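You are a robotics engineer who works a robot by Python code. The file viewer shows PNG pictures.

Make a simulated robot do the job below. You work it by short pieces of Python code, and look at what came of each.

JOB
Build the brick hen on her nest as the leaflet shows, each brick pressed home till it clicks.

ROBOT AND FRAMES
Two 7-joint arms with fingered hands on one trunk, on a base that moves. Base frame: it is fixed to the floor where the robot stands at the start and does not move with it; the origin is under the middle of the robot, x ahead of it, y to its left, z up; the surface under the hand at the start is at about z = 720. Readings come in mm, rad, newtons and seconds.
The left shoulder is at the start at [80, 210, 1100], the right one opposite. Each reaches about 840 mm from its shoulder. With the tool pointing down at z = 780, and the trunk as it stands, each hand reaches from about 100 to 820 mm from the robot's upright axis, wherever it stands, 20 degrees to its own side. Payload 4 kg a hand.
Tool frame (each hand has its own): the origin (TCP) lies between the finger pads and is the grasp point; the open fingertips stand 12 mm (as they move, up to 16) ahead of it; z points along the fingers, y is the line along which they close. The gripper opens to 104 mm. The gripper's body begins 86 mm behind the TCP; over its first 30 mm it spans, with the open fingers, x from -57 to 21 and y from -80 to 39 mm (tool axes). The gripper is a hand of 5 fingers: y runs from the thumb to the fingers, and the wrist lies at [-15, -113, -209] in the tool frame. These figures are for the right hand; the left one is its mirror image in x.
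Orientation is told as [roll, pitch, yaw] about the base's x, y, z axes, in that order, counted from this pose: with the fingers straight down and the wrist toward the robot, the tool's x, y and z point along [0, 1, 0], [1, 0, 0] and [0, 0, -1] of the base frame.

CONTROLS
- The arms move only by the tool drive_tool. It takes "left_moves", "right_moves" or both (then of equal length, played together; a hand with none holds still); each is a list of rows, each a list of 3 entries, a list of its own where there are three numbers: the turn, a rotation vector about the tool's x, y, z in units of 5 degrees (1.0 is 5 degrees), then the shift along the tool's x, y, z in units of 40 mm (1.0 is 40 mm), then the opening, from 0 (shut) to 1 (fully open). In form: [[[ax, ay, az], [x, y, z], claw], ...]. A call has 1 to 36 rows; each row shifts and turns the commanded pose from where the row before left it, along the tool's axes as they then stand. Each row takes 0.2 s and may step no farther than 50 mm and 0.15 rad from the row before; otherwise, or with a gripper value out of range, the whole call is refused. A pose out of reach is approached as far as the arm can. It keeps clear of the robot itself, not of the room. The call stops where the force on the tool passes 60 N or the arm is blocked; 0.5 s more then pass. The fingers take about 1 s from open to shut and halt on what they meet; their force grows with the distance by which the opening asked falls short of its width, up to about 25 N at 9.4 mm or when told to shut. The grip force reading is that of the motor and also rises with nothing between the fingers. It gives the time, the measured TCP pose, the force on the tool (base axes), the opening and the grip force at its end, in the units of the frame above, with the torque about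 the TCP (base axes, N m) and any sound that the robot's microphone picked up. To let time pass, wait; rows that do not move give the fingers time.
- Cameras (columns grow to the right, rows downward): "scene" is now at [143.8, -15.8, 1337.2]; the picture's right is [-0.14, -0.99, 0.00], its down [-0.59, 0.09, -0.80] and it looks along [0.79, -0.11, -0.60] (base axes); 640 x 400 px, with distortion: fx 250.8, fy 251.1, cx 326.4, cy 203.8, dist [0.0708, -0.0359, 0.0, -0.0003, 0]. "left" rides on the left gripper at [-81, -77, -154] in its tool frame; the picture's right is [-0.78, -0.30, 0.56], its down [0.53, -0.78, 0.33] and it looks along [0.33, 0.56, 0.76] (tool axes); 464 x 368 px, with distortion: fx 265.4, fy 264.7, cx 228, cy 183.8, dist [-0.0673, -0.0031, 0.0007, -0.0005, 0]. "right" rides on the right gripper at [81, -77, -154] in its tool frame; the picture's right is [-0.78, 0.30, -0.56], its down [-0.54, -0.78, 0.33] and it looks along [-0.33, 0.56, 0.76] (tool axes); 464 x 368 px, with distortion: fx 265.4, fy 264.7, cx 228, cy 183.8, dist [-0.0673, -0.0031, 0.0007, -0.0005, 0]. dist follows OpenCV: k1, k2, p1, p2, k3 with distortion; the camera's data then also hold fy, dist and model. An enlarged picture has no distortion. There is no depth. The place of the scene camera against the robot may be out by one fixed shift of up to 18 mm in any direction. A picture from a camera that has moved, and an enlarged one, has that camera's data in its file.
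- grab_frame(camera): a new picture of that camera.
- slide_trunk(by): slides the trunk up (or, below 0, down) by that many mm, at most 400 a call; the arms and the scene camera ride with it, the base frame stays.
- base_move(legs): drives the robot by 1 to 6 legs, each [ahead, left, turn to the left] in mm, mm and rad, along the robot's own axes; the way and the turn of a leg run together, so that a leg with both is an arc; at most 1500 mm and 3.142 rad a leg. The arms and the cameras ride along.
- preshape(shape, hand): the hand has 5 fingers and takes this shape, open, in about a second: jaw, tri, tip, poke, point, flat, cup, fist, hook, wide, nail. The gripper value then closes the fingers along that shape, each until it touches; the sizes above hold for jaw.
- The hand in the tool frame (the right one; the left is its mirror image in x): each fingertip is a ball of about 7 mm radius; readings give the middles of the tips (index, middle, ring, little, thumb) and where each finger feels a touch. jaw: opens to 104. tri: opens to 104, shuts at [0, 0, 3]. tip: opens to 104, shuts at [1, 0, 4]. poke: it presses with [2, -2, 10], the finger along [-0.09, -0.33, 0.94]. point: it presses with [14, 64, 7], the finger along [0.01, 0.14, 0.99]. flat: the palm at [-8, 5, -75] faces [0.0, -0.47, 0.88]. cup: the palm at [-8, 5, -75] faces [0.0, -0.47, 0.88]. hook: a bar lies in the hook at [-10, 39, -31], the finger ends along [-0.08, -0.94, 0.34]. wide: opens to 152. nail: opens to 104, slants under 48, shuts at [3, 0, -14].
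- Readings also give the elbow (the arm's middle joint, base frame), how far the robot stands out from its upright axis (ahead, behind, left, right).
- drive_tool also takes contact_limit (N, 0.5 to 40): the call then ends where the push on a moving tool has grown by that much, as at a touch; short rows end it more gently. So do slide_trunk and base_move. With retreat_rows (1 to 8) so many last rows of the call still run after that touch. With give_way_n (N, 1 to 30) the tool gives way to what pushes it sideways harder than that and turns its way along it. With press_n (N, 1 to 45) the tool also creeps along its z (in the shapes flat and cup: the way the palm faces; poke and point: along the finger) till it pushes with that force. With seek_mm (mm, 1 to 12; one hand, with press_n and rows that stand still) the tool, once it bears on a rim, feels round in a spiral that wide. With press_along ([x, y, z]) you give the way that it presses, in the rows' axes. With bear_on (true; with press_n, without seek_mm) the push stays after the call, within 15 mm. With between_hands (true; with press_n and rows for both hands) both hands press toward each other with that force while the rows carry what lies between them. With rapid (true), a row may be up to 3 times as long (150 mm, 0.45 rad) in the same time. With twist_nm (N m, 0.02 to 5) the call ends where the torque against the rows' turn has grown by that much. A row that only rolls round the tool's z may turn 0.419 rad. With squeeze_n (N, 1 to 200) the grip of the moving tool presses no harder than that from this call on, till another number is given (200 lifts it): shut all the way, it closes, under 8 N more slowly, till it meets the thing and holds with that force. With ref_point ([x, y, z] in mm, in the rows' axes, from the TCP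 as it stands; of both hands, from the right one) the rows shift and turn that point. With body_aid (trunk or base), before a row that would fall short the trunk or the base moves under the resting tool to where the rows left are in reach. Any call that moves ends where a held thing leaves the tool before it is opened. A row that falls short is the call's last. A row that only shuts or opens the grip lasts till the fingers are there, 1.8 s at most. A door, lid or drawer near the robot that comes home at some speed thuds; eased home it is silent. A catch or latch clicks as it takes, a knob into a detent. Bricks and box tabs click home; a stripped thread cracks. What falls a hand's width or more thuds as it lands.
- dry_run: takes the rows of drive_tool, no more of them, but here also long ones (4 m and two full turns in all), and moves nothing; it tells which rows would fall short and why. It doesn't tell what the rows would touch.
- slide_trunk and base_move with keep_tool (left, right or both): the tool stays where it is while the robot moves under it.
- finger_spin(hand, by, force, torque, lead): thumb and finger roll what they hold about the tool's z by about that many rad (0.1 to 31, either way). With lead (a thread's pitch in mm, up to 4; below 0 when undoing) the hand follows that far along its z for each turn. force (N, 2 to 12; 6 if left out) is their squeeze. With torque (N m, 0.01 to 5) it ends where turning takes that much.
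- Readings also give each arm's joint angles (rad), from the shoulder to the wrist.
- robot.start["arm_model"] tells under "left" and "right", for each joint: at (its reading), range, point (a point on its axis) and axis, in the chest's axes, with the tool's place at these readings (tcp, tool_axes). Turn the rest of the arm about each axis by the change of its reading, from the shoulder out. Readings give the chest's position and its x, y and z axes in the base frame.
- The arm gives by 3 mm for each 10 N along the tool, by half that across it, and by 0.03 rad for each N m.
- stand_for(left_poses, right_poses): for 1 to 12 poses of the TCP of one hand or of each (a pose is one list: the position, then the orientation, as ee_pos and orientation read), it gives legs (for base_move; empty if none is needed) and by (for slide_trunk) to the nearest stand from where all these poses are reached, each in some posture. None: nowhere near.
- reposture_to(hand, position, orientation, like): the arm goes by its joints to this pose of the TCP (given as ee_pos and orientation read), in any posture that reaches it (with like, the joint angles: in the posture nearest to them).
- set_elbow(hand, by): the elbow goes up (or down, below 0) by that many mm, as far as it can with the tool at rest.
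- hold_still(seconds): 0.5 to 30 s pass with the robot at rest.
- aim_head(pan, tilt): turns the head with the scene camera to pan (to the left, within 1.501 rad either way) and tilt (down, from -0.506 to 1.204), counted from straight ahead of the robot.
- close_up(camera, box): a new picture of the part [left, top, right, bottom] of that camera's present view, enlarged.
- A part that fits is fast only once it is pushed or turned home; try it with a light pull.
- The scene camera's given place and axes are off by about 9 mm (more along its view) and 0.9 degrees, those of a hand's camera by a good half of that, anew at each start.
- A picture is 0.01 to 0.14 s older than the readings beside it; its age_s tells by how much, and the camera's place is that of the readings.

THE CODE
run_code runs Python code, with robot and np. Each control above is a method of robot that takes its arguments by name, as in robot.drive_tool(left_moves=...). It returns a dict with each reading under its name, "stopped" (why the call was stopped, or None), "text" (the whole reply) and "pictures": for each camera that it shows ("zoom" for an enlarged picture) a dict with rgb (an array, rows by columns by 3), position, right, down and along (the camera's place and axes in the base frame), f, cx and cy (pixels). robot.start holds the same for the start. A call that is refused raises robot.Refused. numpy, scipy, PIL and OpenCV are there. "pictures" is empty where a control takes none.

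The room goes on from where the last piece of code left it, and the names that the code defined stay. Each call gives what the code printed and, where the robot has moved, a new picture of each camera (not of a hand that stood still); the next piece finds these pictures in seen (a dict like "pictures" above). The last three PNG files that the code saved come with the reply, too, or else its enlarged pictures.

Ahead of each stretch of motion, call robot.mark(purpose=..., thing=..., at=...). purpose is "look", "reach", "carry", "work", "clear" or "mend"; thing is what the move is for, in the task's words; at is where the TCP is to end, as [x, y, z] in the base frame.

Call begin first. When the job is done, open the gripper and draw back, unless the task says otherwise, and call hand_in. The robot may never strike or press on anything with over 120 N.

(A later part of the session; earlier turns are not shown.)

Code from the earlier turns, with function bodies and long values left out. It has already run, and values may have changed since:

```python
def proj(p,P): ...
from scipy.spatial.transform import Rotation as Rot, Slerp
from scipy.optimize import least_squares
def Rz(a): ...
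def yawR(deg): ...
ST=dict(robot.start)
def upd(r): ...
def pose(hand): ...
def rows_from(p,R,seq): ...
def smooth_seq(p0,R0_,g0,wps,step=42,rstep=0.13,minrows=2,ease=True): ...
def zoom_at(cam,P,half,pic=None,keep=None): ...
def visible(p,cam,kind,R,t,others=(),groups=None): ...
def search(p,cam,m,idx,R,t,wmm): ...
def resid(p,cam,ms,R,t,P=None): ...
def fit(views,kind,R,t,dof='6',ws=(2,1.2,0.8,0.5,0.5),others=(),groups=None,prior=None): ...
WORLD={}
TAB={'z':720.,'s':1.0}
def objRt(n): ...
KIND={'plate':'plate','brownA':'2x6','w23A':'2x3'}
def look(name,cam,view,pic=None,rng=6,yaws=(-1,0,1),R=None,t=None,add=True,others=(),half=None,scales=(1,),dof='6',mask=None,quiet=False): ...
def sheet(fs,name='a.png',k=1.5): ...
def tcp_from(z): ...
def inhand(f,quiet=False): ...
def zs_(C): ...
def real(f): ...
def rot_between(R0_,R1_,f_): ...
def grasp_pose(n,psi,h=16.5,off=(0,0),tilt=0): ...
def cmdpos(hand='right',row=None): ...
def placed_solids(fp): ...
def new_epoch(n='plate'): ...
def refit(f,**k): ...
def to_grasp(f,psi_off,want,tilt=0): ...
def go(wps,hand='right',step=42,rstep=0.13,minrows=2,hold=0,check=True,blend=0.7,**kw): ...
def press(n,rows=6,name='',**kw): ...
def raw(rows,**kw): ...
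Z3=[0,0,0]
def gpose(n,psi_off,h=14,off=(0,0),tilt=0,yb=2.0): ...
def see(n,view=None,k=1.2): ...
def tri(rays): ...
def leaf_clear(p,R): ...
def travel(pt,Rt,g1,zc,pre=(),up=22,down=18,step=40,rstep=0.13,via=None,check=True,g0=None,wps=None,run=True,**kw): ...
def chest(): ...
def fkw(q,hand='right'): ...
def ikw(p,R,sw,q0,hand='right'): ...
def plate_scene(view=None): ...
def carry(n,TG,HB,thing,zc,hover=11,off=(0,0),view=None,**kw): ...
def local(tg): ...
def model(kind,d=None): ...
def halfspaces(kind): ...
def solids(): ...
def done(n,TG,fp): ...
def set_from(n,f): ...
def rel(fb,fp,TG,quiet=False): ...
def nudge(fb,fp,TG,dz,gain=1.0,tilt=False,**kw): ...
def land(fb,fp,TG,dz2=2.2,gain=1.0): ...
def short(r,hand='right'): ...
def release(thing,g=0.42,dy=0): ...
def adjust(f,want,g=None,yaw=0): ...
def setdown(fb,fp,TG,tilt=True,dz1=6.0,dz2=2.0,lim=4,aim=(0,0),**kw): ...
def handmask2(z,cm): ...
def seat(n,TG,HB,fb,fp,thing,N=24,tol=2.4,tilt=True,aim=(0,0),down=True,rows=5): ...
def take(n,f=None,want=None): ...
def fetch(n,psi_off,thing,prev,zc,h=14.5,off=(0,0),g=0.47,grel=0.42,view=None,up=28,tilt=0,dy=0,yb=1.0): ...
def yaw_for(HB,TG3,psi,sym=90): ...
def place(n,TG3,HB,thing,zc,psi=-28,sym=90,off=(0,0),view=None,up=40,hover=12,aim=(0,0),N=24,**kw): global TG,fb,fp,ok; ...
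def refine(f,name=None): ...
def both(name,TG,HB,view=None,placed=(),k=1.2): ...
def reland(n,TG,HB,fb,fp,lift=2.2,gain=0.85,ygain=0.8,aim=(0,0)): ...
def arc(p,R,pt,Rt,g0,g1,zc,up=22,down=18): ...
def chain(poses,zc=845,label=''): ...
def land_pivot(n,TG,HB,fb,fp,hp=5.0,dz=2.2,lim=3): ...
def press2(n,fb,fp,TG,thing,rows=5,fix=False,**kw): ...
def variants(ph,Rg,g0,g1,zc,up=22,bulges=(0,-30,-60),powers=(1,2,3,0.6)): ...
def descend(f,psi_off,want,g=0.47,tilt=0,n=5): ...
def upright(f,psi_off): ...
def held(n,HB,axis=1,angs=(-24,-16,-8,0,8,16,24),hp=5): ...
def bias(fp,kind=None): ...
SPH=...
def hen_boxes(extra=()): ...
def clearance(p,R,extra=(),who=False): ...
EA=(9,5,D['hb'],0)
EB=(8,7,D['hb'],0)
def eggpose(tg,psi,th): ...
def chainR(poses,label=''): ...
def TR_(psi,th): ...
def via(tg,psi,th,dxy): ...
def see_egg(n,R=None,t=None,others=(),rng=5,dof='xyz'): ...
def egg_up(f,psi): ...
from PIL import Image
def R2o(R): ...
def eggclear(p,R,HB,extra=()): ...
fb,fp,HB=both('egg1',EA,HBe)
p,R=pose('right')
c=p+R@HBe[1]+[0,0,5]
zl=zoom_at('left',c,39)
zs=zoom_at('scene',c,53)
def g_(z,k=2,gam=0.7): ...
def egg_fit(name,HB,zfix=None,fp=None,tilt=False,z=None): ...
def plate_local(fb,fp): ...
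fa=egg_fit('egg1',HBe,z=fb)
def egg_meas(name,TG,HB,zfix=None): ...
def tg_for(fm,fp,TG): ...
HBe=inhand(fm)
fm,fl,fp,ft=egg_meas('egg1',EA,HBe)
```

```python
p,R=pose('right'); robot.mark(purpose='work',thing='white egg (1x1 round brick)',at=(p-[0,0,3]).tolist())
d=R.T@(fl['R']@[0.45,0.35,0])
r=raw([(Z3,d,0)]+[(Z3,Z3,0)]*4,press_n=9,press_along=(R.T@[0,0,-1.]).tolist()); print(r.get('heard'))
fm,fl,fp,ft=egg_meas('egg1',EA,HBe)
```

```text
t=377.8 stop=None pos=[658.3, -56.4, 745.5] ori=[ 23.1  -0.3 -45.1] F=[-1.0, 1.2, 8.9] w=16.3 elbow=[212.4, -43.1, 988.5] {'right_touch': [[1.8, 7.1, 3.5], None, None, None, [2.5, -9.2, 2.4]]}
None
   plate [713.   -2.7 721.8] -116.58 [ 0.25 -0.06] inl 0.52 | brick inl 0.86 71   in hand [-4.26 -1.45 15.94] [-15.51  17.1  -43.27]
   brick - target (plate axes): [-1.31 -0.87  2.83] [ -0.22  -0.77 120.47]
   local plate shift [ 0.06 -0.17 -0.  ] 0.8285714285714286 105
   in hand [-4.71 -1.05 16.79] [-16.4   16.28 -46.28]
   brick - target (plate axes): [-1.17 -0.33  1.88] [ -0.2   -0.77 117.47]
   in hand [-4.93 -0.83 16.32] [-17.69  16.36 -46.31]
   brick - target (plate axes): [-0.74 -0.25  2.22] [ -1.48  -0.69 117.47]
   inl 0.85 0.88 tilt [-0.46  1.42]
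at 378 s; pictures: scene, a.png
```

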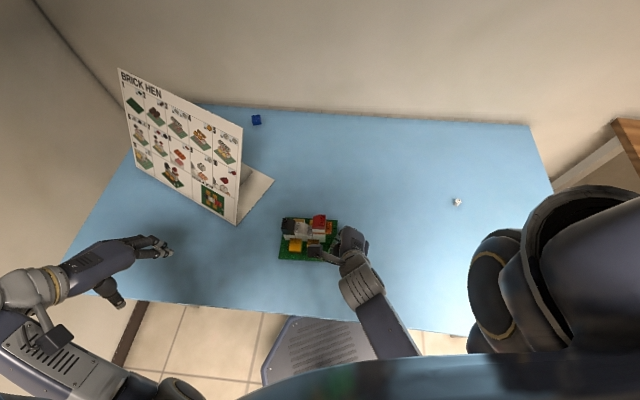

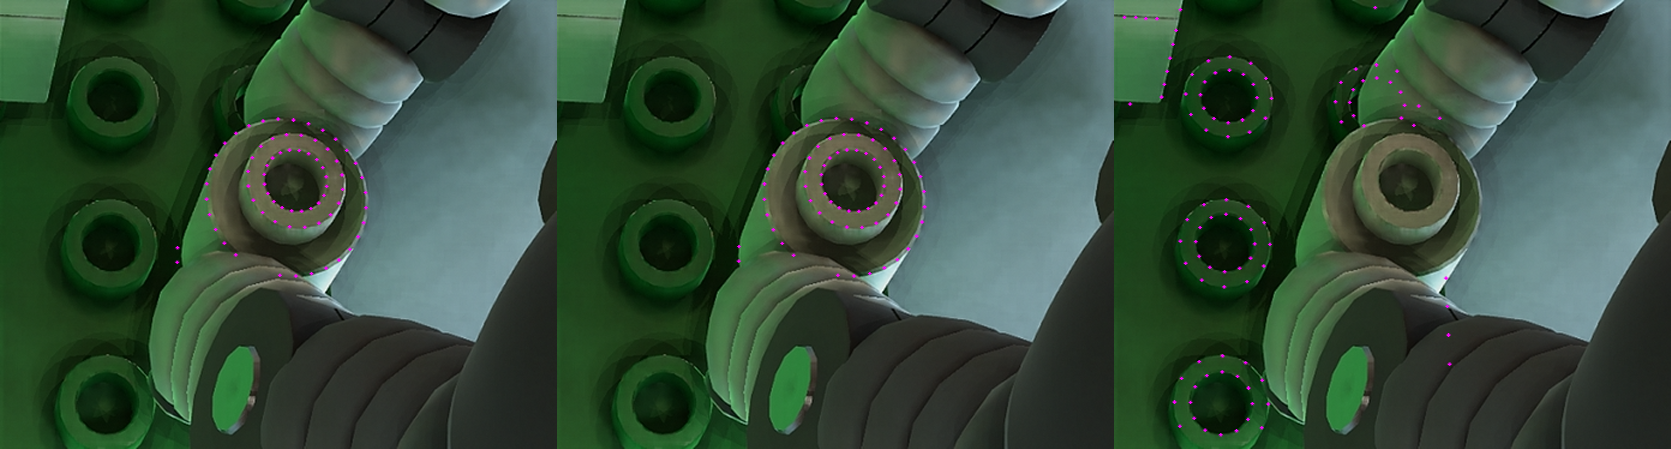

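```python
z=fm['z']; im=z['rgb'].astype(float); im=255*(im/im.max())**0.6
I=Image.fromarray(im.astype(np.uint8)).crop((110,60,350,300)).resize((960,960),Image.BICUBIC)
from PIL import ImageDraw
I2=I.copy(); dr=ImageDraw.Draw(I2)
c0=fl['t']+fl['R']@np.array([72,-24,6.]); a=np.linspace(0,2*np.pi,48)
Rc,C=fm['cam']; zc=dict(z); zc.update(position=C,right=Rc[:,0],down=Rc[:,1],along=Rc[:,2])
for h,rad,col in [(0,7.78,'red'),(19,7.78,'yellow'),(23.2,4.55,'cyan')]:
    uv=proj(zc,c0+np.c_[rad*np.cos(a),rad*np.sin(a),np.full(48,h)]@fl['R'].T)
    for u,v in uv: x=(u+0.5-110)*4;y=(v+0.5-60)*4; dr.ellipse([x-2,y-2,x+2,y+2],fill=col)
S=Image.new('RGB',(1920,960)); S.paste(I,(0,0)); S.paste(I2,(960,0)); S.save('a.png')
r=upd(robot.hold_still(seconds=0.5)) if False else None
print({k:ST[k] for k in ST if k.startswith('right_') and k not in ('right_joint angles',)}); print(cmdpos())
```

```text
{'right_ee_pos': [658.3, -56.4, 745.5], 'right_orientation': [0.404, -0.006, -0.788], 'right_ft_force': [-1.0, 1.2, 8.9], 'right_moment': [0.03, -0.01, -0.02], 'right_width': 16.3, 'right_gripper_force': 13.8, 'right_shape': 'tip', 'right_fingertips': [[1.7, 10.4, 2.7], [-8.7, -3.4, -58.2], [-24.3, -4.2, -65.0], [-36.8, -5.2, -71.6], [2.3, -14.0, 2.0]], 'right_elbow': [212.4, -43.1, 988.5], 'right_mean force': [-1.11, 1.32, 7.7], 'right_touch': [[1.8, 7.1, 3.5], None, None, None, [2.5, -9.2, 2.4]]}
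[658.41351929 -56.37726046 741.83416868]
at 378 s; pictures: scene, a.png
```

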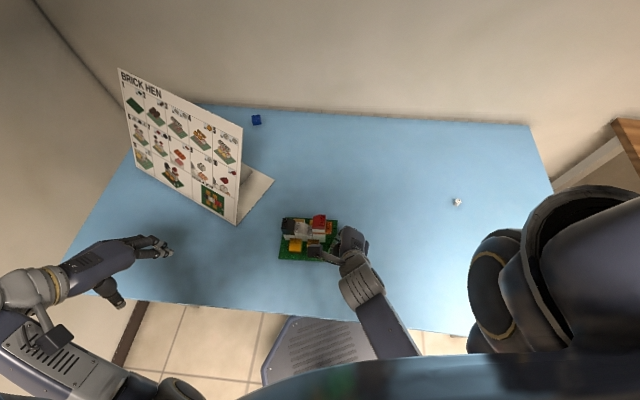

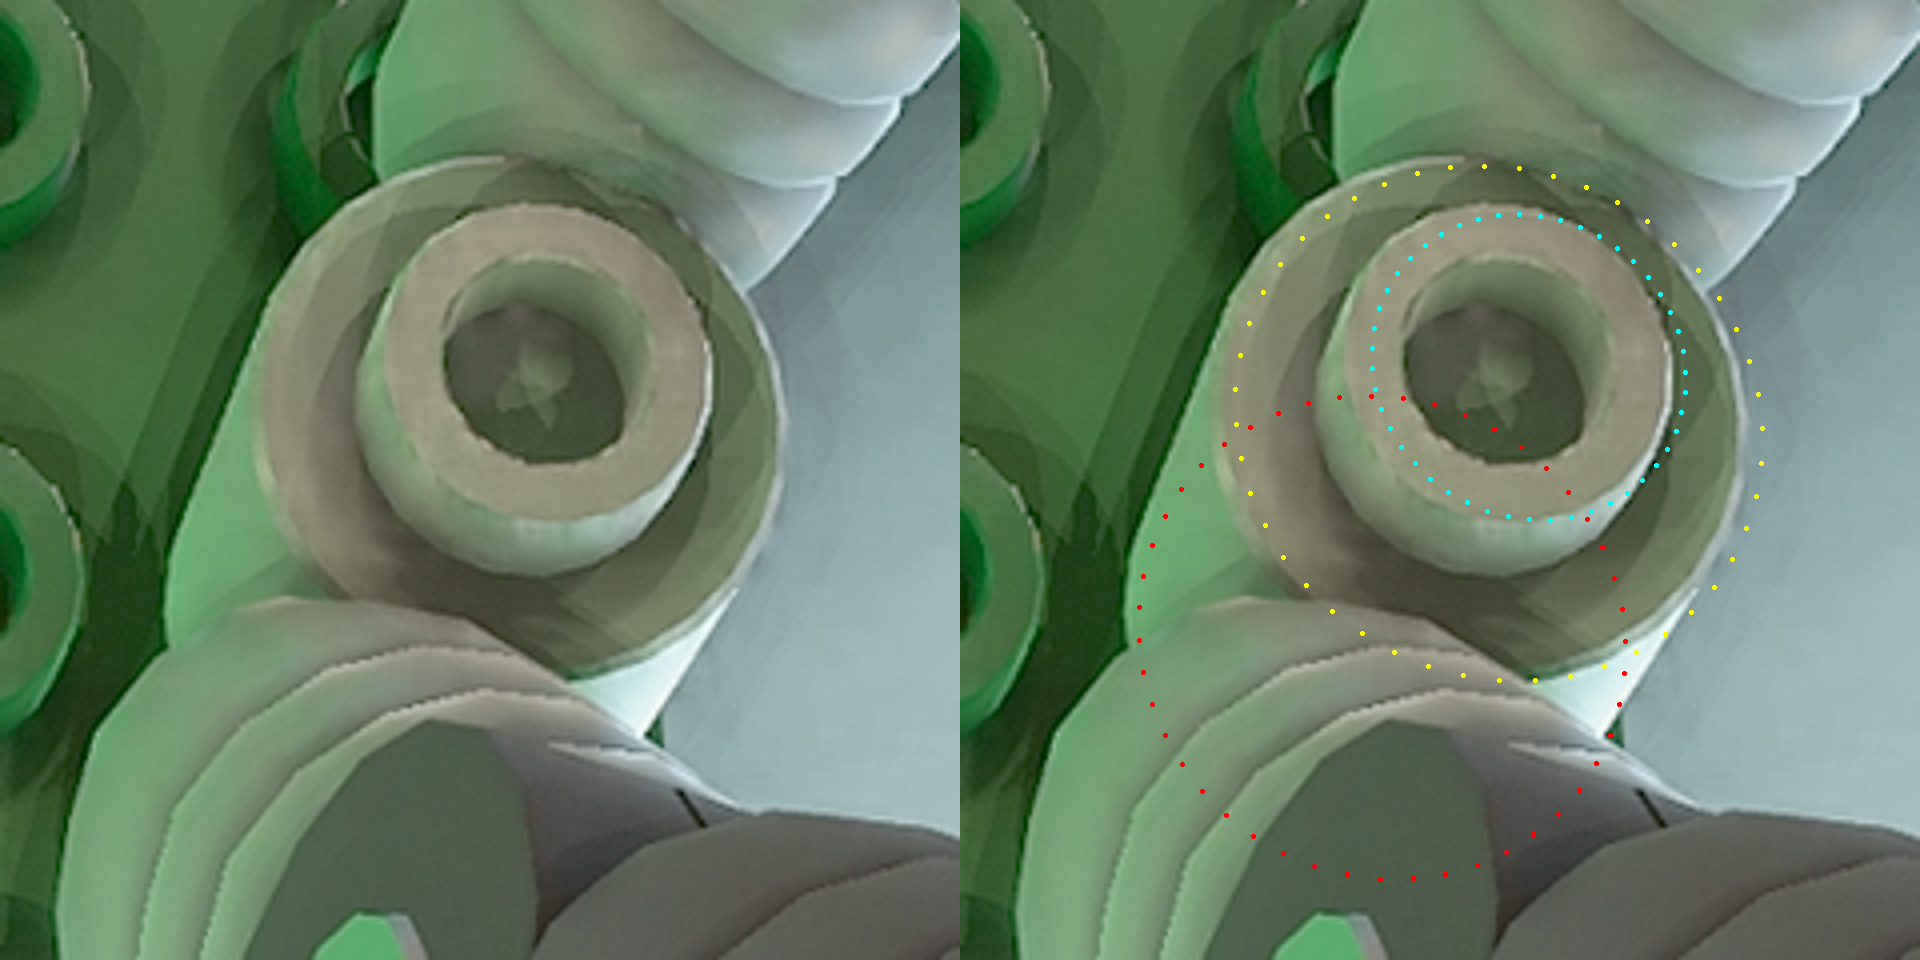

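```python
def tcp_pl(f):
    p,R=tcp_from(f['z']); return (f['R'].T@(p-f['t'])-[72,-24,6]).round(2)
print(tcp_pl(fp))
p,R=pose('right')
d=R.T@(fl['R']@[0.7,0.4,0])
r=raw([(Z3,d,0)]+[(Z3,Z3,0)]*4,press_n=17,press_along=(R.T@[0,0,-1.]).tolist(),squeeze_n=22); print(r.get('heard'))
fm,fl,fp,ft=egg_meas('egg1',EA,HBe); print(tcp_pl(fp))
```

```text
[ 1.38 -0.44 19.17]
t=379.0 stop=None pos=[658.1, -55.0, 742.7] ori=[ 23.4  -0.3 -45. ] F=[-2.6, 1.5, 17.8] w=14.0 elbow=[213.0, -42.0, 990.0] {'right_touch': [[1.2, 7.8, 2.3], None, None, None, [-3.3, -10.3, 4.3]], 'heard': 'click'}
click
   plate [712.4  -1.3 721.3] -116.58 [ 0.2  -0.21] inl 0.53 | brick inl 0.93 70   in hand [-5.31 -0.62 15.07] [-16.83  15.85 -47.78]
   brick - target (plate axes): [ 0.14  0.13 -0.41] [-4.000e-02 -8.600e-01  1.161e+02]
   local plate shift [ 0.04 -0.17 -0.  ] 0.8469387755102041 98
   in hand [-4.64 -1.22 13.85] [-16.4   16.28 -46.28]
   brick - target (plate axes): [-0.22 -0.24  0.97] [-5.000e-02 -8.500e-01  1.176e+02]
   in hand [-4.43 -1.78 14.63] [-13.94  16.72 -46.43]
   brick - target (plate axes): [-0.87 -0.61  0.34] [  2.46  -0.4  117.59]
   inl 0.88 0.91 tilt [-0.15 -2.67]
[ 1.37  0.2  15.54]
at 379 s; pictures: scene, right, a.png
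```

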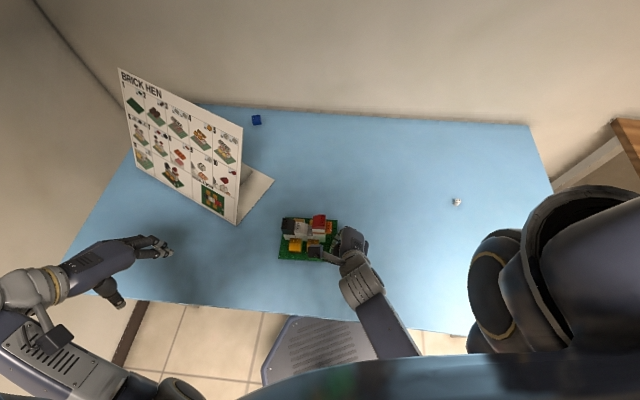

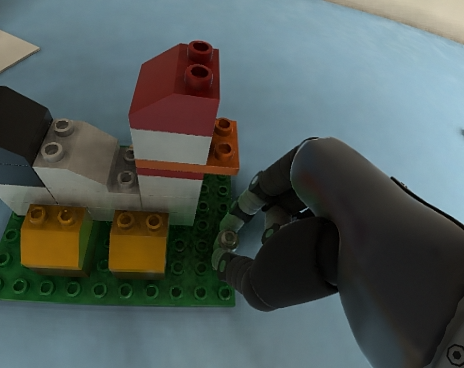

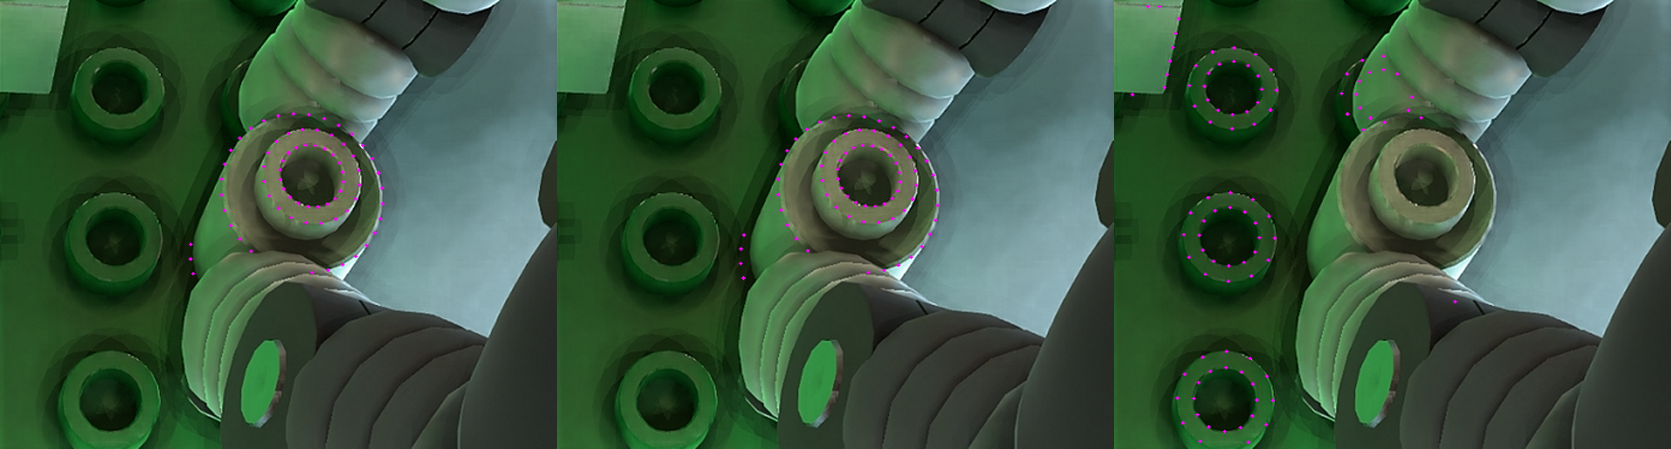

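```python
KIND.setdefault('egg2','egg')
done('egg1',EA,fp); print(WORLD['plate'])
print(SPH.round(0).tolist())
for th in (0,5,10,15,20,25):
    print(th,[(psi,*clearance(*eggpose(EB,psi,th),who=True)) for psi in (-120,-110,-100,-90,-80,-70,-60)])
fe=look('egg2','scene',None,rng=8,yaws=(0,),dof='xy',add=False); sheet([fe],'a.png',1.0); print(real(fe),WORLD['egg2'])
```

```text
[ 712.4178292    -1.30056593 -116.5798722 ]
[[0.0, 16.0, 4.0, 7.0], [0.0, 29.0, -6.0, 8.0], [2.0, 35.0, -18.0, 8.0], [3.0, 40.0, -30.0, 10.0], [6.0, 34.0, -50.0, 10.0], [10.0, 26.0, -68.0, 13.0], [0.0, -16.0, 3.0, 8.0], [1.0, -31.0, -14.0, 10.0], [3.0, -37.0, -35.0, 12.0], [3.0, -43.0, -55.0, 19.0], [0.0, -48.0, -80.0, 22.0], [-10.0, 33.0, -42.0, 10.0], [-9.0, 10.0, -36.0, 9.0], [-27.0, 28.0, -46.0, 10.0], [-26.0, 8.0, -42.0, 9.0], [-46.0, 18.0, -52.0, 10.0], [-40.0, 4.0, -50.0, 9.0], [-15.0, -80.0, -150.0, 42.0], [-15.0, -114.0, -209.0, 62.0], [85.0, -83.0, -162.0, 21.0], [50.0, -83.0, -160.0, 10.0], [-42.0, 22.0, -75.0, 16.0], [-42.0, 0.0, -80.0, 16.0], [-42.0, 15.0, -95.0, 16.0], [-42.0, -25.0, -90.0, 16.0], [-42.0, -5.0, -112.0, 16.0], [-42.0, -45.0, -105.0, 16.0], [-42.0, -62.0, -115.0, 16.0], [-42.0, -30.0, -130.0, 16.0], [-18.0, 22.0, -75.0, 16.0], [-18.0, 0.0, -80.0, 16.0], [-18.0, 15.0, -95.0, 16.0], [-18.0, -25.0, -90.0, 16.0], [-18.0, -5.0, -112.0, 16.0], [-18.0, -45.0, -105.0, 16.0], [-18.0, -62.0, -115.0, 16.0], [-18.0, -30.0, -130.0, 16.0], [8.0, 22.0, -75.0, 16.0], [8.0, 0.0, -80.0, 16.0], [8.0, 15.0, -95.0, 16.0], [8.0, -25.0, -90.0, 16.0], [8.0, -5.0, -112.0, 16.0], [8.0, -45.0, -105.0, 16.0], [8.0, -62.0, -115.0, 16.0], [8.0, -30.0, -130.0, 16.0]]
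0 [(-120, -4.8, 7), (-110, 0.6, 7), (-100, 5.9, 7), (-90, 2.8, 1), (-80, -1.7, 1), (-70, -5.3, 1), (-60, -7.2, 1)]
5 [(-120, -3.3, 7), (-110, 2.1, 7), (-100, 7.4, 7), (-90, 3.6, 1), (-80, -1.0, 1), (-70, -4.8, 1), (-60, -7.2, 1)]
10 [(-120, -1.8, 7), (-110, 3.6, 7), (-100, 7.8, 6), (-90, 4.3, 1), (-80, -0.4, 1), (-70, -4.3, 1), (-60, -7.1, 1)]
15 [(-120, -0.3, 7), (-110, 5.1, 7), (-100, 7.9, 6), (-90, 5.1, 1), (-80, 0.3, 1), (-70, -3.8, 1), (-60, -7.0, 1)]
20 [(-120, 1.2, 7), (-110, 5.4, 6), (-100, 7.9, 6), (-90, 5.9, 1), (-80, 0.9, 1), (-70, -3.3, 1), (-60, -6.8, 1)]
25 [(-120, 2.6, 7), (-110, 5.4, 6), (-100, 8.0, 6), (-90, 6.6, 1), (-80, 1.6, 1), (-70, -2.8, 1), (-60, -6.5, 1)]
egg2@scene egg [ 647.35 -459.94  720.03] yaw 0.0 tilt [0. 0.] inl 0.56 med 0.178 85
[ 647.34192267 -459.91567524  720.05626501] [ 647.63538396 -458.58936758    0.        ]
at 379 s; pictures: a.png
```

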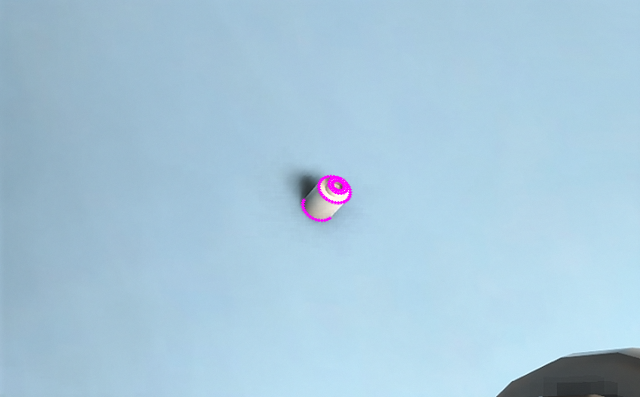

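```python
set_from('egg2',fe)
Rw,tw=objRt('plate'); pm,R=pose('right'); pc=cmdpos()
e2=np.array([*WORLD['egg2'][:2],TAB['z']])
def plan2(psi,th,pk,apo):
    Rk=TR_(pk,th); pk_=e2+[0,0,15]-Rk@[0,0,3.0]; pb,Rb=eggpose(EB,psi,th)
    p0=pm+[0,0,2]
    W=[(p0+Rw@[25,-8,8],R),(p0+Rw@[70,-20,35],R),(pk_+[0,30,55],Rk),(pk_+[0,0,22],Rk),(pk_,Rk),(pk_+[0,0,45],Rk),(pb+Rw@(np.array(apo)*[2,2,1.4]),Rb),(pb+Rw@apo,Rb),(pb+[0,0,12],Rb),(pb-[0,0,5],Rb),(pb+Rw@apo,Rb)]
    seq=[(p0,R,0.25)]; p,Rp=p0,R
    for pt,Rt in W:
        n=int(max(Rot.from_matrix(Rt@Rp.T).magnitude()/0.3,np.linalg.norm(pt-p)/100))+1
        for i in range(1,n+1): seq.append((p+(pt-p)*i/n,rot_between(Rp,Rt,i/n),0.25))
        p,Rp=pt,Rt
    r=robot.dry_run(right_moves=rows_from(pc,R,seq)); print(psi,th,pk,len(seq),r['text'][:400].replace('\n',' | ')); print('   ',[round(clearance(a,b)) for a,b,_ in seq])
plan2(-101,15,-60,[25,-30,25]); plan2(-101,15,-80,[25,-30,25]); plan2(85,-23,20,[25,-45,25]); plan2(85,-23,0,[25,-45,25])
```

```text
-101 15 -60 19 every row is in reach | right fingertips at the last pose, as now bent (base frame): [[598.0, -46.0, 768.0], [577.0, -28.0, 824.0], [559.0, -23.0, 827.0], [546.0, -20.0, 829.0], [600.0, -22.0, 768.0]]
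    [0, 11, 47, 50, 53, 57, 60, 27, 5, 50, 49, 49, 48, 47, 46, 36, 8, 6, 36]
-101 15 -80 19 every row is in reach | right fingertips at the last pose, as now bent (base frame): [[598.0, -46.0, 768.0], [576.0, -28.0, 824.0], [559.0, -23.0, 827.0], [546.0, -20.0, 829.0], [600.0, -22.0, 768.0]]
    [0, 11, 47, 50, 53, 56, 60, 27, 5, 50, 49, 49, 48, 47, 46, 36, 8, 6, 36]
85 -23 20 20 every row is in reach | right fingertips at the last pose, as now bent (base frame): [[584.0, -17.0, 767.0], [569.0, -30.0, 827.0], [582.0, -32.0, 840.0], [590.0, -34.0, 850.0], [585.0, -42.0, 769.0]]
    [0, 11, 47, 52, 55, 57, 59, 60, 27, 5, 50, 49, 48, 47, 47, 46, 36, 9, 6, 36]
85 -23 0 19 every row is in reach | right fingertips at the last pose, as now bent (base frame): [[584.0, -17.0, 766.0], [569.0, -30.0, 827.0], [582.0, -32.0, 840.0], [590.0, -34.0, 850.0], [585.0, -41.0, 769.0]]
    [0, 11, 47, 52, 56, 58, 60, 27, 5, 50, 49, 48, 47, 47, 46, 36, 9, 6, 36]
at 379 s; pictures: scene
```

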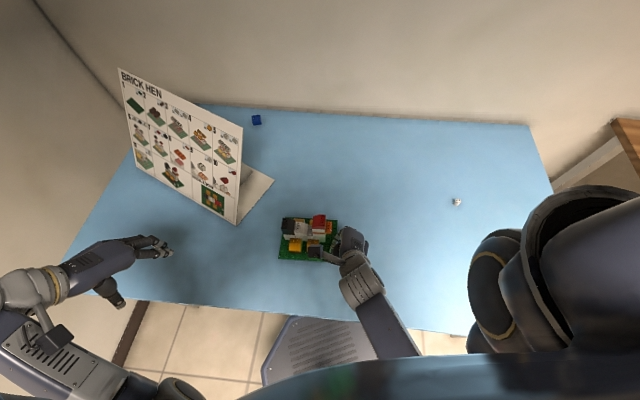

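```python
r=release('white egg (1x1 round brick)',g=0.25)
print(ST['right_touch'],ST['right_fingertips'][0],ST['right_fingertips'][4])
pm,R=pose('right'); pc=cmdpos(); print(pm,pc)
Rk=TR_(20,-23); pk_=e2+[0,0,15]-Rk@[0,0,3.0]
wps=[(pc+Rw@[6,-2,7],R,0.25),(pc+Rw@[32,-10,22],R,0.25),(pc+Rw@[85,-20,45],rot_between(R,Rk,0.1),0.28),(pk_+[0,35,55],Rk,0.33),(pk_+[0,0,24],Rk,0.33)]
seq=smooth_seq(pc,R,0.25,wps,40,0.13); print(len(seq),[round(clearance(a,b)) for a,b,_ in seq]); print([(Rw.T@(a-pc)).round(0).tolist() for a,b,_ in seq[:4]])
travel(pk_+[0,0,24],Rk,0.33,None,wps=wps,run=False)
```

```text
t=380.5 stop=None pos=[658.6, -57.9, 741.9] ori=[ 22.9   0.  -45.1] F=[-0.4, 0.7, -0.4] w=26.7 elbow=[213.4, -44.9, 984.9] 
[[1.2, 7.8, 2.3], None, None, None, [-3.3, -10.3, 4.3]] [1.3, 19.1, 3.2] [0.3, -19.9, 3.4]
[658.6 -57.9 741.9] [657.58264017 -57.1755336  743.55369418]
16 [4, 35, 53, 58, 59, 60, 60, 60, 61, 61, 61, 61, 60, 55, 37, 29]
[[13.0, -4.0, 11.0], [44.0, -12.0, 27.0], [76.0, -18.0, 41.0], [102.0, -8.0, 45.0]]
ok 16 294
at 380 s; pictures: scene, right
```

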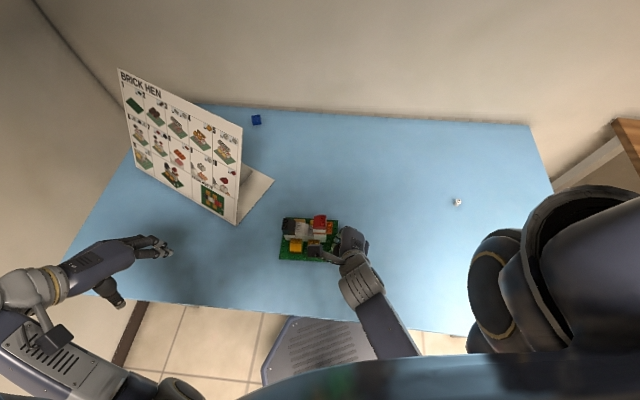

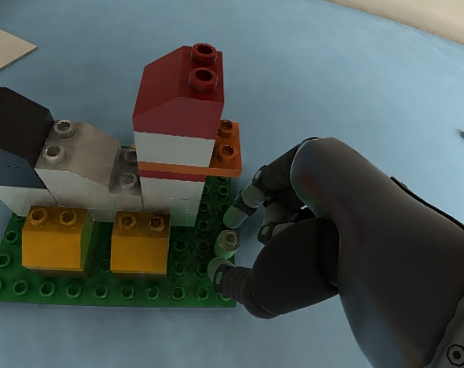

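```python
robot.mark(purpose='reach',thing='white egg (1x1 round brick)',at=pk_.tolist())
r=travel(pk_+[0,0,24],Rk,0.33,None,wps=wps)
def see_tab(n,zt=721.2):
    R,t=objRt(n); t=t.copy(); t[2]=zt; return see_egg(n,R=R,t=t,dof='xy',rng=6)
f=see_tab('egg2'); v=egg_up(f,20)
fps=plate_scene()
```

```text
t=384.3 stop=None pos=[649.0, -458.3, 761.1] ori=[-22.9   0.1  20.1] F=[0.2, 0.2, 0.0] w=34.3 elbow=[249.6, -332.0, 1041.0] 
   rows 16 leaf 294 err [ 2.1  0.5 -0.7] [0.11 0.1  0.11] q [-1.052, -1.005, 1.208, 1.557, 1.356, -0.569, -1.159]
egg2@right egg [ 646.87 -459.    721.2 ] yaw 0.0 tilt [0. 0.] inl 0.85 med 0.06 80
   egg from tips (upright axes) [ 2.03 -2.06 36.21]
plate@scene build [711.76  -3.52 720.77] yaw -116.45 tilt [ 0.3  -0.14] inl 0.69 med 0.146 3010
at 384 s; pictures: scene, right, a.png
```

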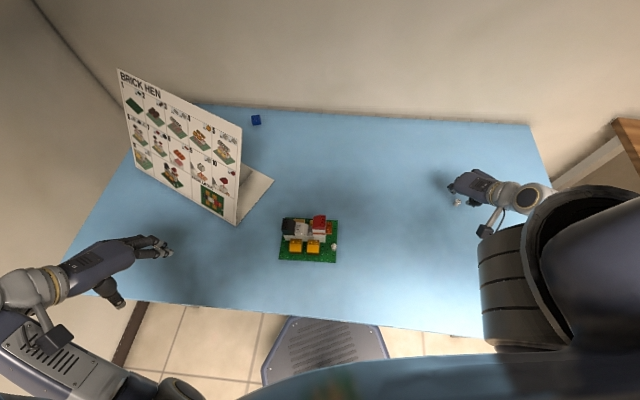

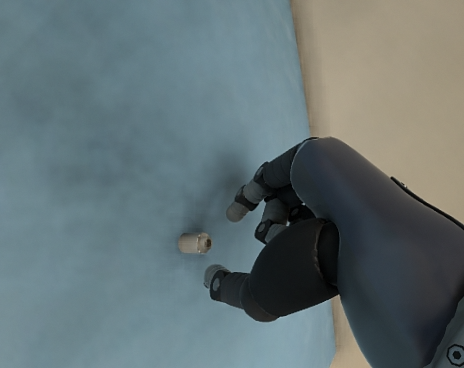

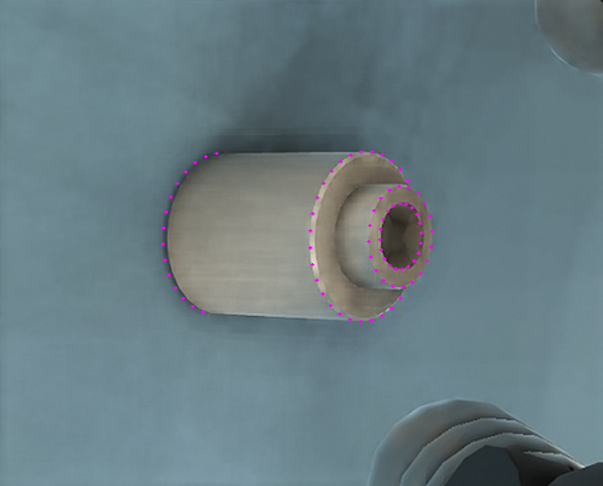

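```python
f3=see_egg('egg2',R=f['R'],t=f['t'],rng=0,dof='xyz'); v3=egg_up(f3,20)
pm,R=pose('right')
pt=pm+yawR(20)@np.array([v[0],v[1],v[2]-13.8])
r=go([(pt,Rk,0.25)],step=12,contact_limit=6)
set_from('egg2',f)
f=see_tab('egg2'); v=egg_up(f,20); f3=see_egg('egg2',R=f['R'],t=f['t'],rng=0,dof='xyz'); v3=egg_up(f3,20); print(ST['right_fingertips'])
zs=zoom_at('scene',real(f)+[0,0,10],53); g_(zs,1.5).save('b.png')
```

```text
egg2@right egg [ 648.78 -460.78  719.01] yaw 0.0 tilt [0. 0.] inl 0.89 med 0.077 80
   egg from tips (upright axes) [-0.29 -0.87 38.39]
t=386.5 stop=None pos=[646.2, -456.4, 737.4] ori=[-23.3  -0.3  20.1] F=[0.0, -0.3, 0.3] w=25.2 elbow=[250.9, -309.4, 1014.7] 
   rows 4 err [-0.2  0.7 -1.3] [-0.15 -0.36  0.11] meas-cmd [ 0.9  0.6 -0.9] [ 0.2  1.2 -2. ] q [-1.011, -0.904, 1.222, 1.508, 1.335, -0.586, -1.26]
egg2@right egg [ 645.56 -457.12  721.2 ] yaw 0.0 tilt [0. 0.] inl 0.82 med 0.084 80
   egg from tips (upright axes) [-0.99 -0.44 13.33]
egg2@right egg [ 647.42 -458.89  719.59] yaw 0.0 tilt [0. 0.] inl 0.86 med 0.086 80
   egg from tips (upright axes) [-3.29  0.7  14.93]
[[-0.4, 20.4, 4.5], [-8.0, -3.2, -46.6], [-25.1, -7.1, -54.5], [-35.5, -7.9, -61.6], [1.0, -21.2, 3.3]]
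at 387 s; pictures: scene, right, a.png, b.png
```

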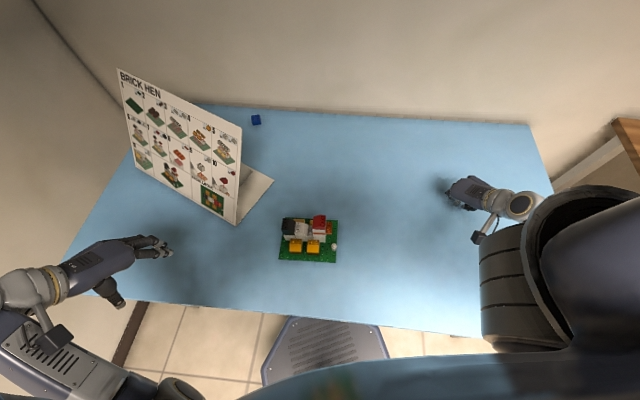

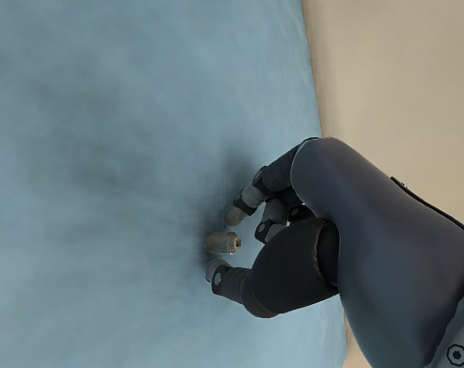

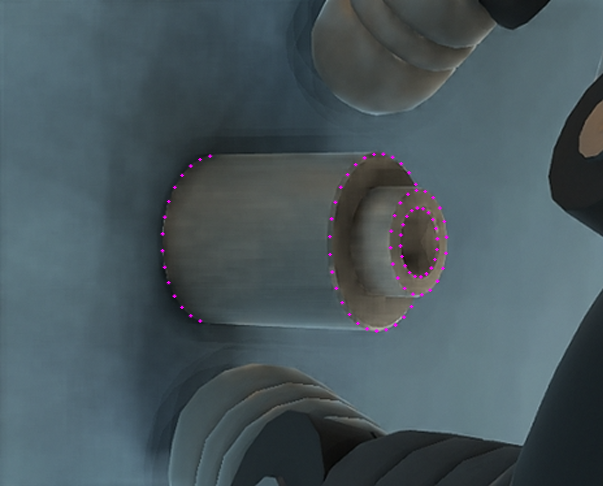

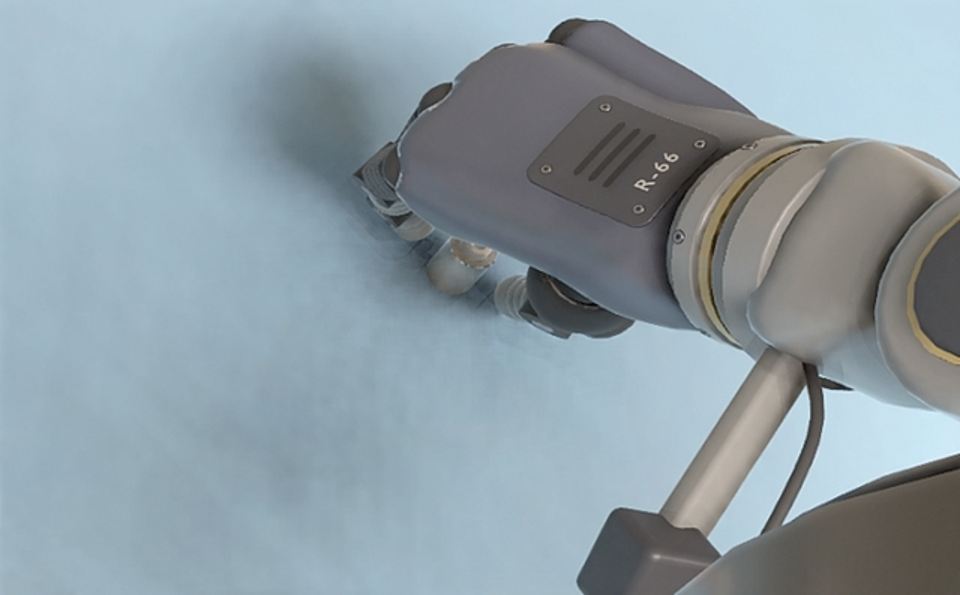

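```python
pm,R=pose('right')
d=R.T@(yawR(20)@np.array([-1.9,-0.2,0.6]))
r=raw([(Z3,d*0.6,0.23),(Z3,d*0.4,0.21)],squeeze_n=16)
f=see_tab('egg2',720.3); v=egg_up(f,20); f3=see_egg('egg2',R=f['R'],t=f['t'],rng=0,dof='xyz'); v3=egg_up(f3,20); print(ST['right_fingertips'],cmdpos())
```

```text
t=387.2 stop=None pos=[646.7, -458.3, 737.5] ori=[-23.3  -0.3  20.2] F=[-0.5, 0.1, 0.3] w=24.6 elbow=[253.0, -311.9, 1015.6] 
egg2@right egg [ 646.61 -460.44  720.3 ] yaw 0.0 tilt [0. 0.] inl 0.89 med 0.111 80
   egg from tips (upright axes) [-0.74  0.83 14.9 ]
egg2@right egg [ 647.29 -461.04  719.68] yaw 0.0 tilt [0. 0.] inl 0.85 med 0.072 80
   egg from tips (upright axes) [-1.54  1.27 15.53]
[[-0.1, 18.2, 3.7], [-8.0, -3.2, -46.6], [-25.1, -7.1, -54.5], [-35.5, -7.9, -61.6], [-0.2, -19.2, 3.0]] [ 646.64643229 -459.49660424  738.91369814]
at 387 s; pictures: scene, a.png
```

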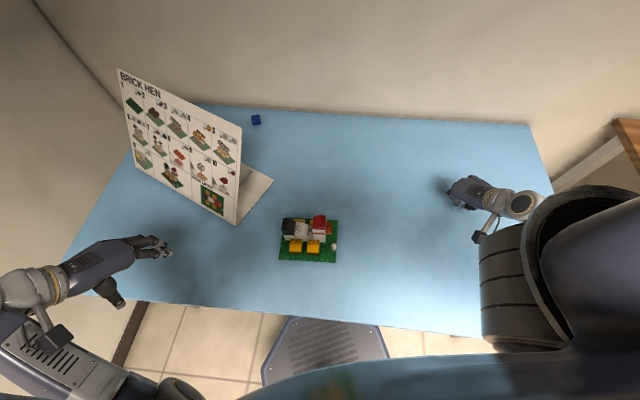

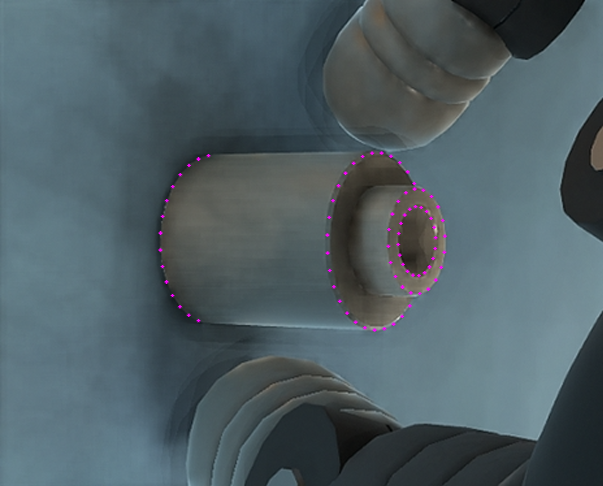

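```python
pm,R=pose('right')
d=R.T@(yawR(20)@np.array([-0.7,0.3,0.7]))
r=raw([(Z3,d,0.18),(Z3,Z3,0)],squeeze_n=16)
f=see_tab('egg2',720.3); v=egg_up(f,20); H1=inhand(f); f3=see_egg('egg2',R=f['R'],t=f['t'],rng=0,dof='xyz'); v3=egg_up(f3,20); H3=inhand(f3); print(ST['right_fingertips'],ST['right_touch'])
ft=egg_fit('egg2',H1,z=f,tilt=True); inhand(ft); print(ft['tilt'],ft['inl']); sheet([f,ft],'a.png',1.3)
```

```text
t=388.5 stop=None pos=[646.7, -460.2, 737.5] ori=[-23.3  -0.3  20.1] F=[0.0, -0.2, -0.4] w=11.0 elbow=[253.5, -308.3, 1015.9] {'right_touch': [[2.2, 8.5, 4.4], None, None, None, [1.0, -6.3, 2.7]]}
egg2@right egg [ 647.53 -459.18  720.3 ] yaw 0.0 tilt [0. 0.] inl 0.87 med 0.12 75
   egg from tips (upright axes) [ 1.9  -0.35 14.09]
   in hand [ 7.92 -0.12 15.69] [  21.93    8.1  -108.48]
egg2@right egg [ 647.69 -459.3   720.16] yaw 0.0 tilt [0. 0.] inl 0.88 med 0.103 75
   egg from tips (upright axes) [ 1.74 -0.24 14.23]
   in hand [ 7.830e+00 -1.000e-02  1.588e+01] [  21.93    8.1  -108.48]
[[0.9, 12.1, 3.8], [-9.6, -2.4, -49.2], [-24.7, -7.7, -56.9], [-35.8, -8.5, -63.8], [-0.4, -11.5, 3.1]] [[2.2, 8.5, 4.4], None, None, None, [1.0, -6.3, 2.7]]
   in hand [ 6.92  0.5  18.05] [  21.96   10.04 -107.69]
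[2.09 0.1 ] 0.8421052631578947
at 388 s; pictures: scene, right, a.png
```

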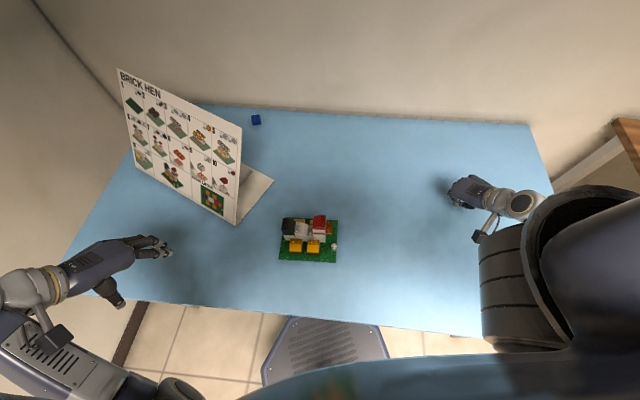

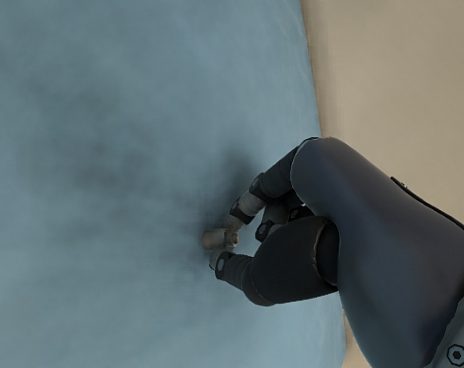

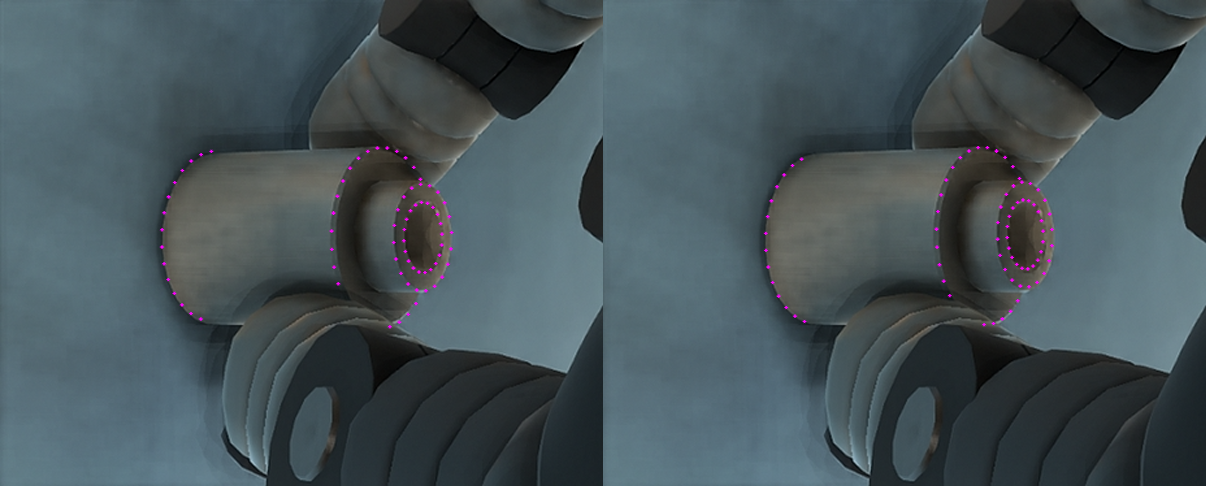

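```python
pm,R=pose('right')
pt=pm+[0,0,22]
robot.mark(purpose='carry',thing='white egg (1x1 round brick)',at=pt.tolist())
r=go([(pt,R,0)],step=12)
p,R=pose('right')
f=see_egg('egg2',R=R@H3[0],t=p+R@H3[1],rng=3,dof='xyz'); H4=inhand(f)
f6=see_egg('egg2',R=f['R'],t=f['t'],rng=0,dof='6'); inhand(f6); sheet([f,f6],k=1.3); print(ST['right_fingertips'],ST['right_gripper_force'])
```

```text
t=389.8 stop=None pos=[648.1, -460.4, 760.1] ori=[-23.3  -0.3  20.2] F=[0.8, 1.0, 0.6] w=9.8 elbow=[250.5, -307.4, 1011.9] {'right_touch': [[6.5, 7.6, 4.6], None, None, None, [0.7, -7.3, 2.6]]}
   rows 4 err [ 1.4 -0.2  0.6] [0.   0.   0.11] meas-cmd [-0.1 -0.4 -0.3] [ 1.1 -0.2  0.4] q [-0.995, -0.894, 1.293, 1.553, 1.293, -0.674, -1.232]
egg2@right egg [ 649.24 -457.27  740.07] yaw 0.11 tilt [ 0.05 -0.03] inl 0.51 med 0.152 74
   in hand [ 8.91  2.73 16.85] [  21.83    8.08 -108.54]
egg2@right egg [ 644.54 -458.61  740.29] yaw 13.27 tilt [10.75  3.46] inl 0.89 med 0.081 74
   in hand [ 9.15 -2.14 16.48] [ 22.72  13.42 -91.81]
[[5.9, 12.5, 3.3], [-8.9, -1.9, -58.7], [-25.6, -6.2, -64.8], [-36.6, -6.1, -70.5], [0.5, -11.3, 3.2]] 15.9
at 390 s; pictures: scene, right, a.png
```

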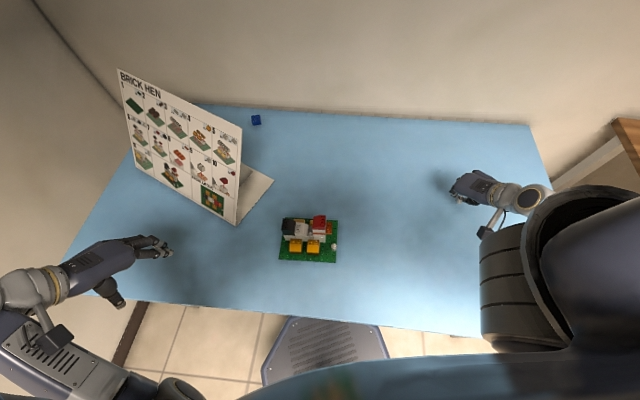

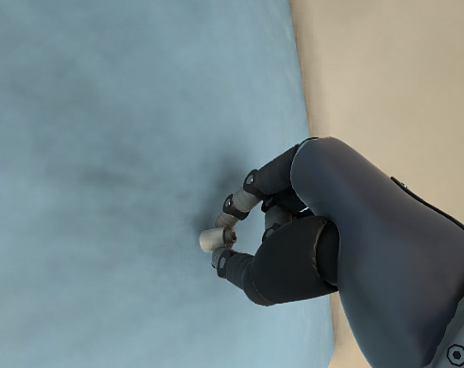

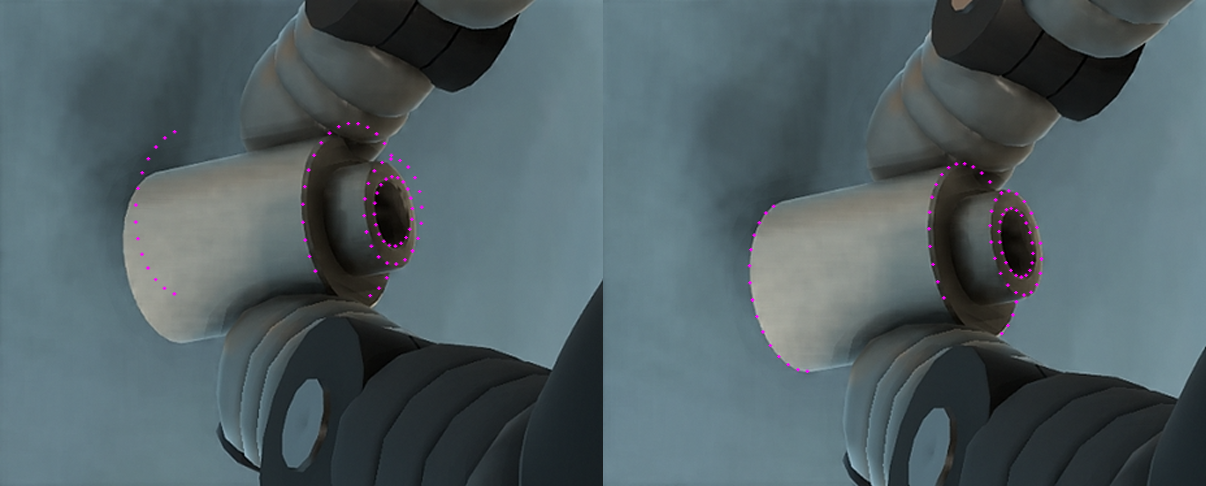

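```python
robot.mark(purpose='mend',thing='white egg (1x1 round brick)',at=pose('right')[0].tolist())
H6=inhand(f6)
r=raw([(Z3,Z3,0)]*3,squeeze_n=8)
p,R=pose('right')
f6=see_egg('egg2',R=R@H6[0],t=p+R@H6[1],rng=3,dof='6'); f6=see_egg('egg2',R=f6['R'],t=f6['t'],rng=0,dof='6'); H6=inhand(f6); print(ST['right_fingertips'],ST['right_gripper_force'])
```

```text
in hand [ 9.15 -2.14 16.48] [ 22.72  13.42 -91.81]
t=390.8 stop=None pos=[648.1, -460.4, 760.0] ori=[-23.3  -0.3  20.1] F=[-0.1, -0.5, 0.5] w=9.4 elbow=[250.5, -307.4, 1011.9] {'right_touch': [[1.9, 8.6, 4.1], None, None, None, [5.4, -5.9, 1.9]]}
egg2@right egg [ 648.49 -456.25  739.97] yaw 2.63 tilt [-3.23 -2.93] inl 0.96 med 0.064 73
egg2@right egg [ 648.51 -456.26  739.93] yaw 2.55 tilt [-3.13 -2.87] inl 0.93 med 0.06 73
   in hand [10.    2.43 16.38] [  24.7     4.1  -107.48]
[[-0.2, 12.9, 3.7], [-8.9, -1.9, -58.7], [-25.2, -4.0, -64.9], [-36.6, -6.1, -70.5], [5.0, -12.1, 2.8]] 8.3
at 391 s; pictures: scene, a.png
```

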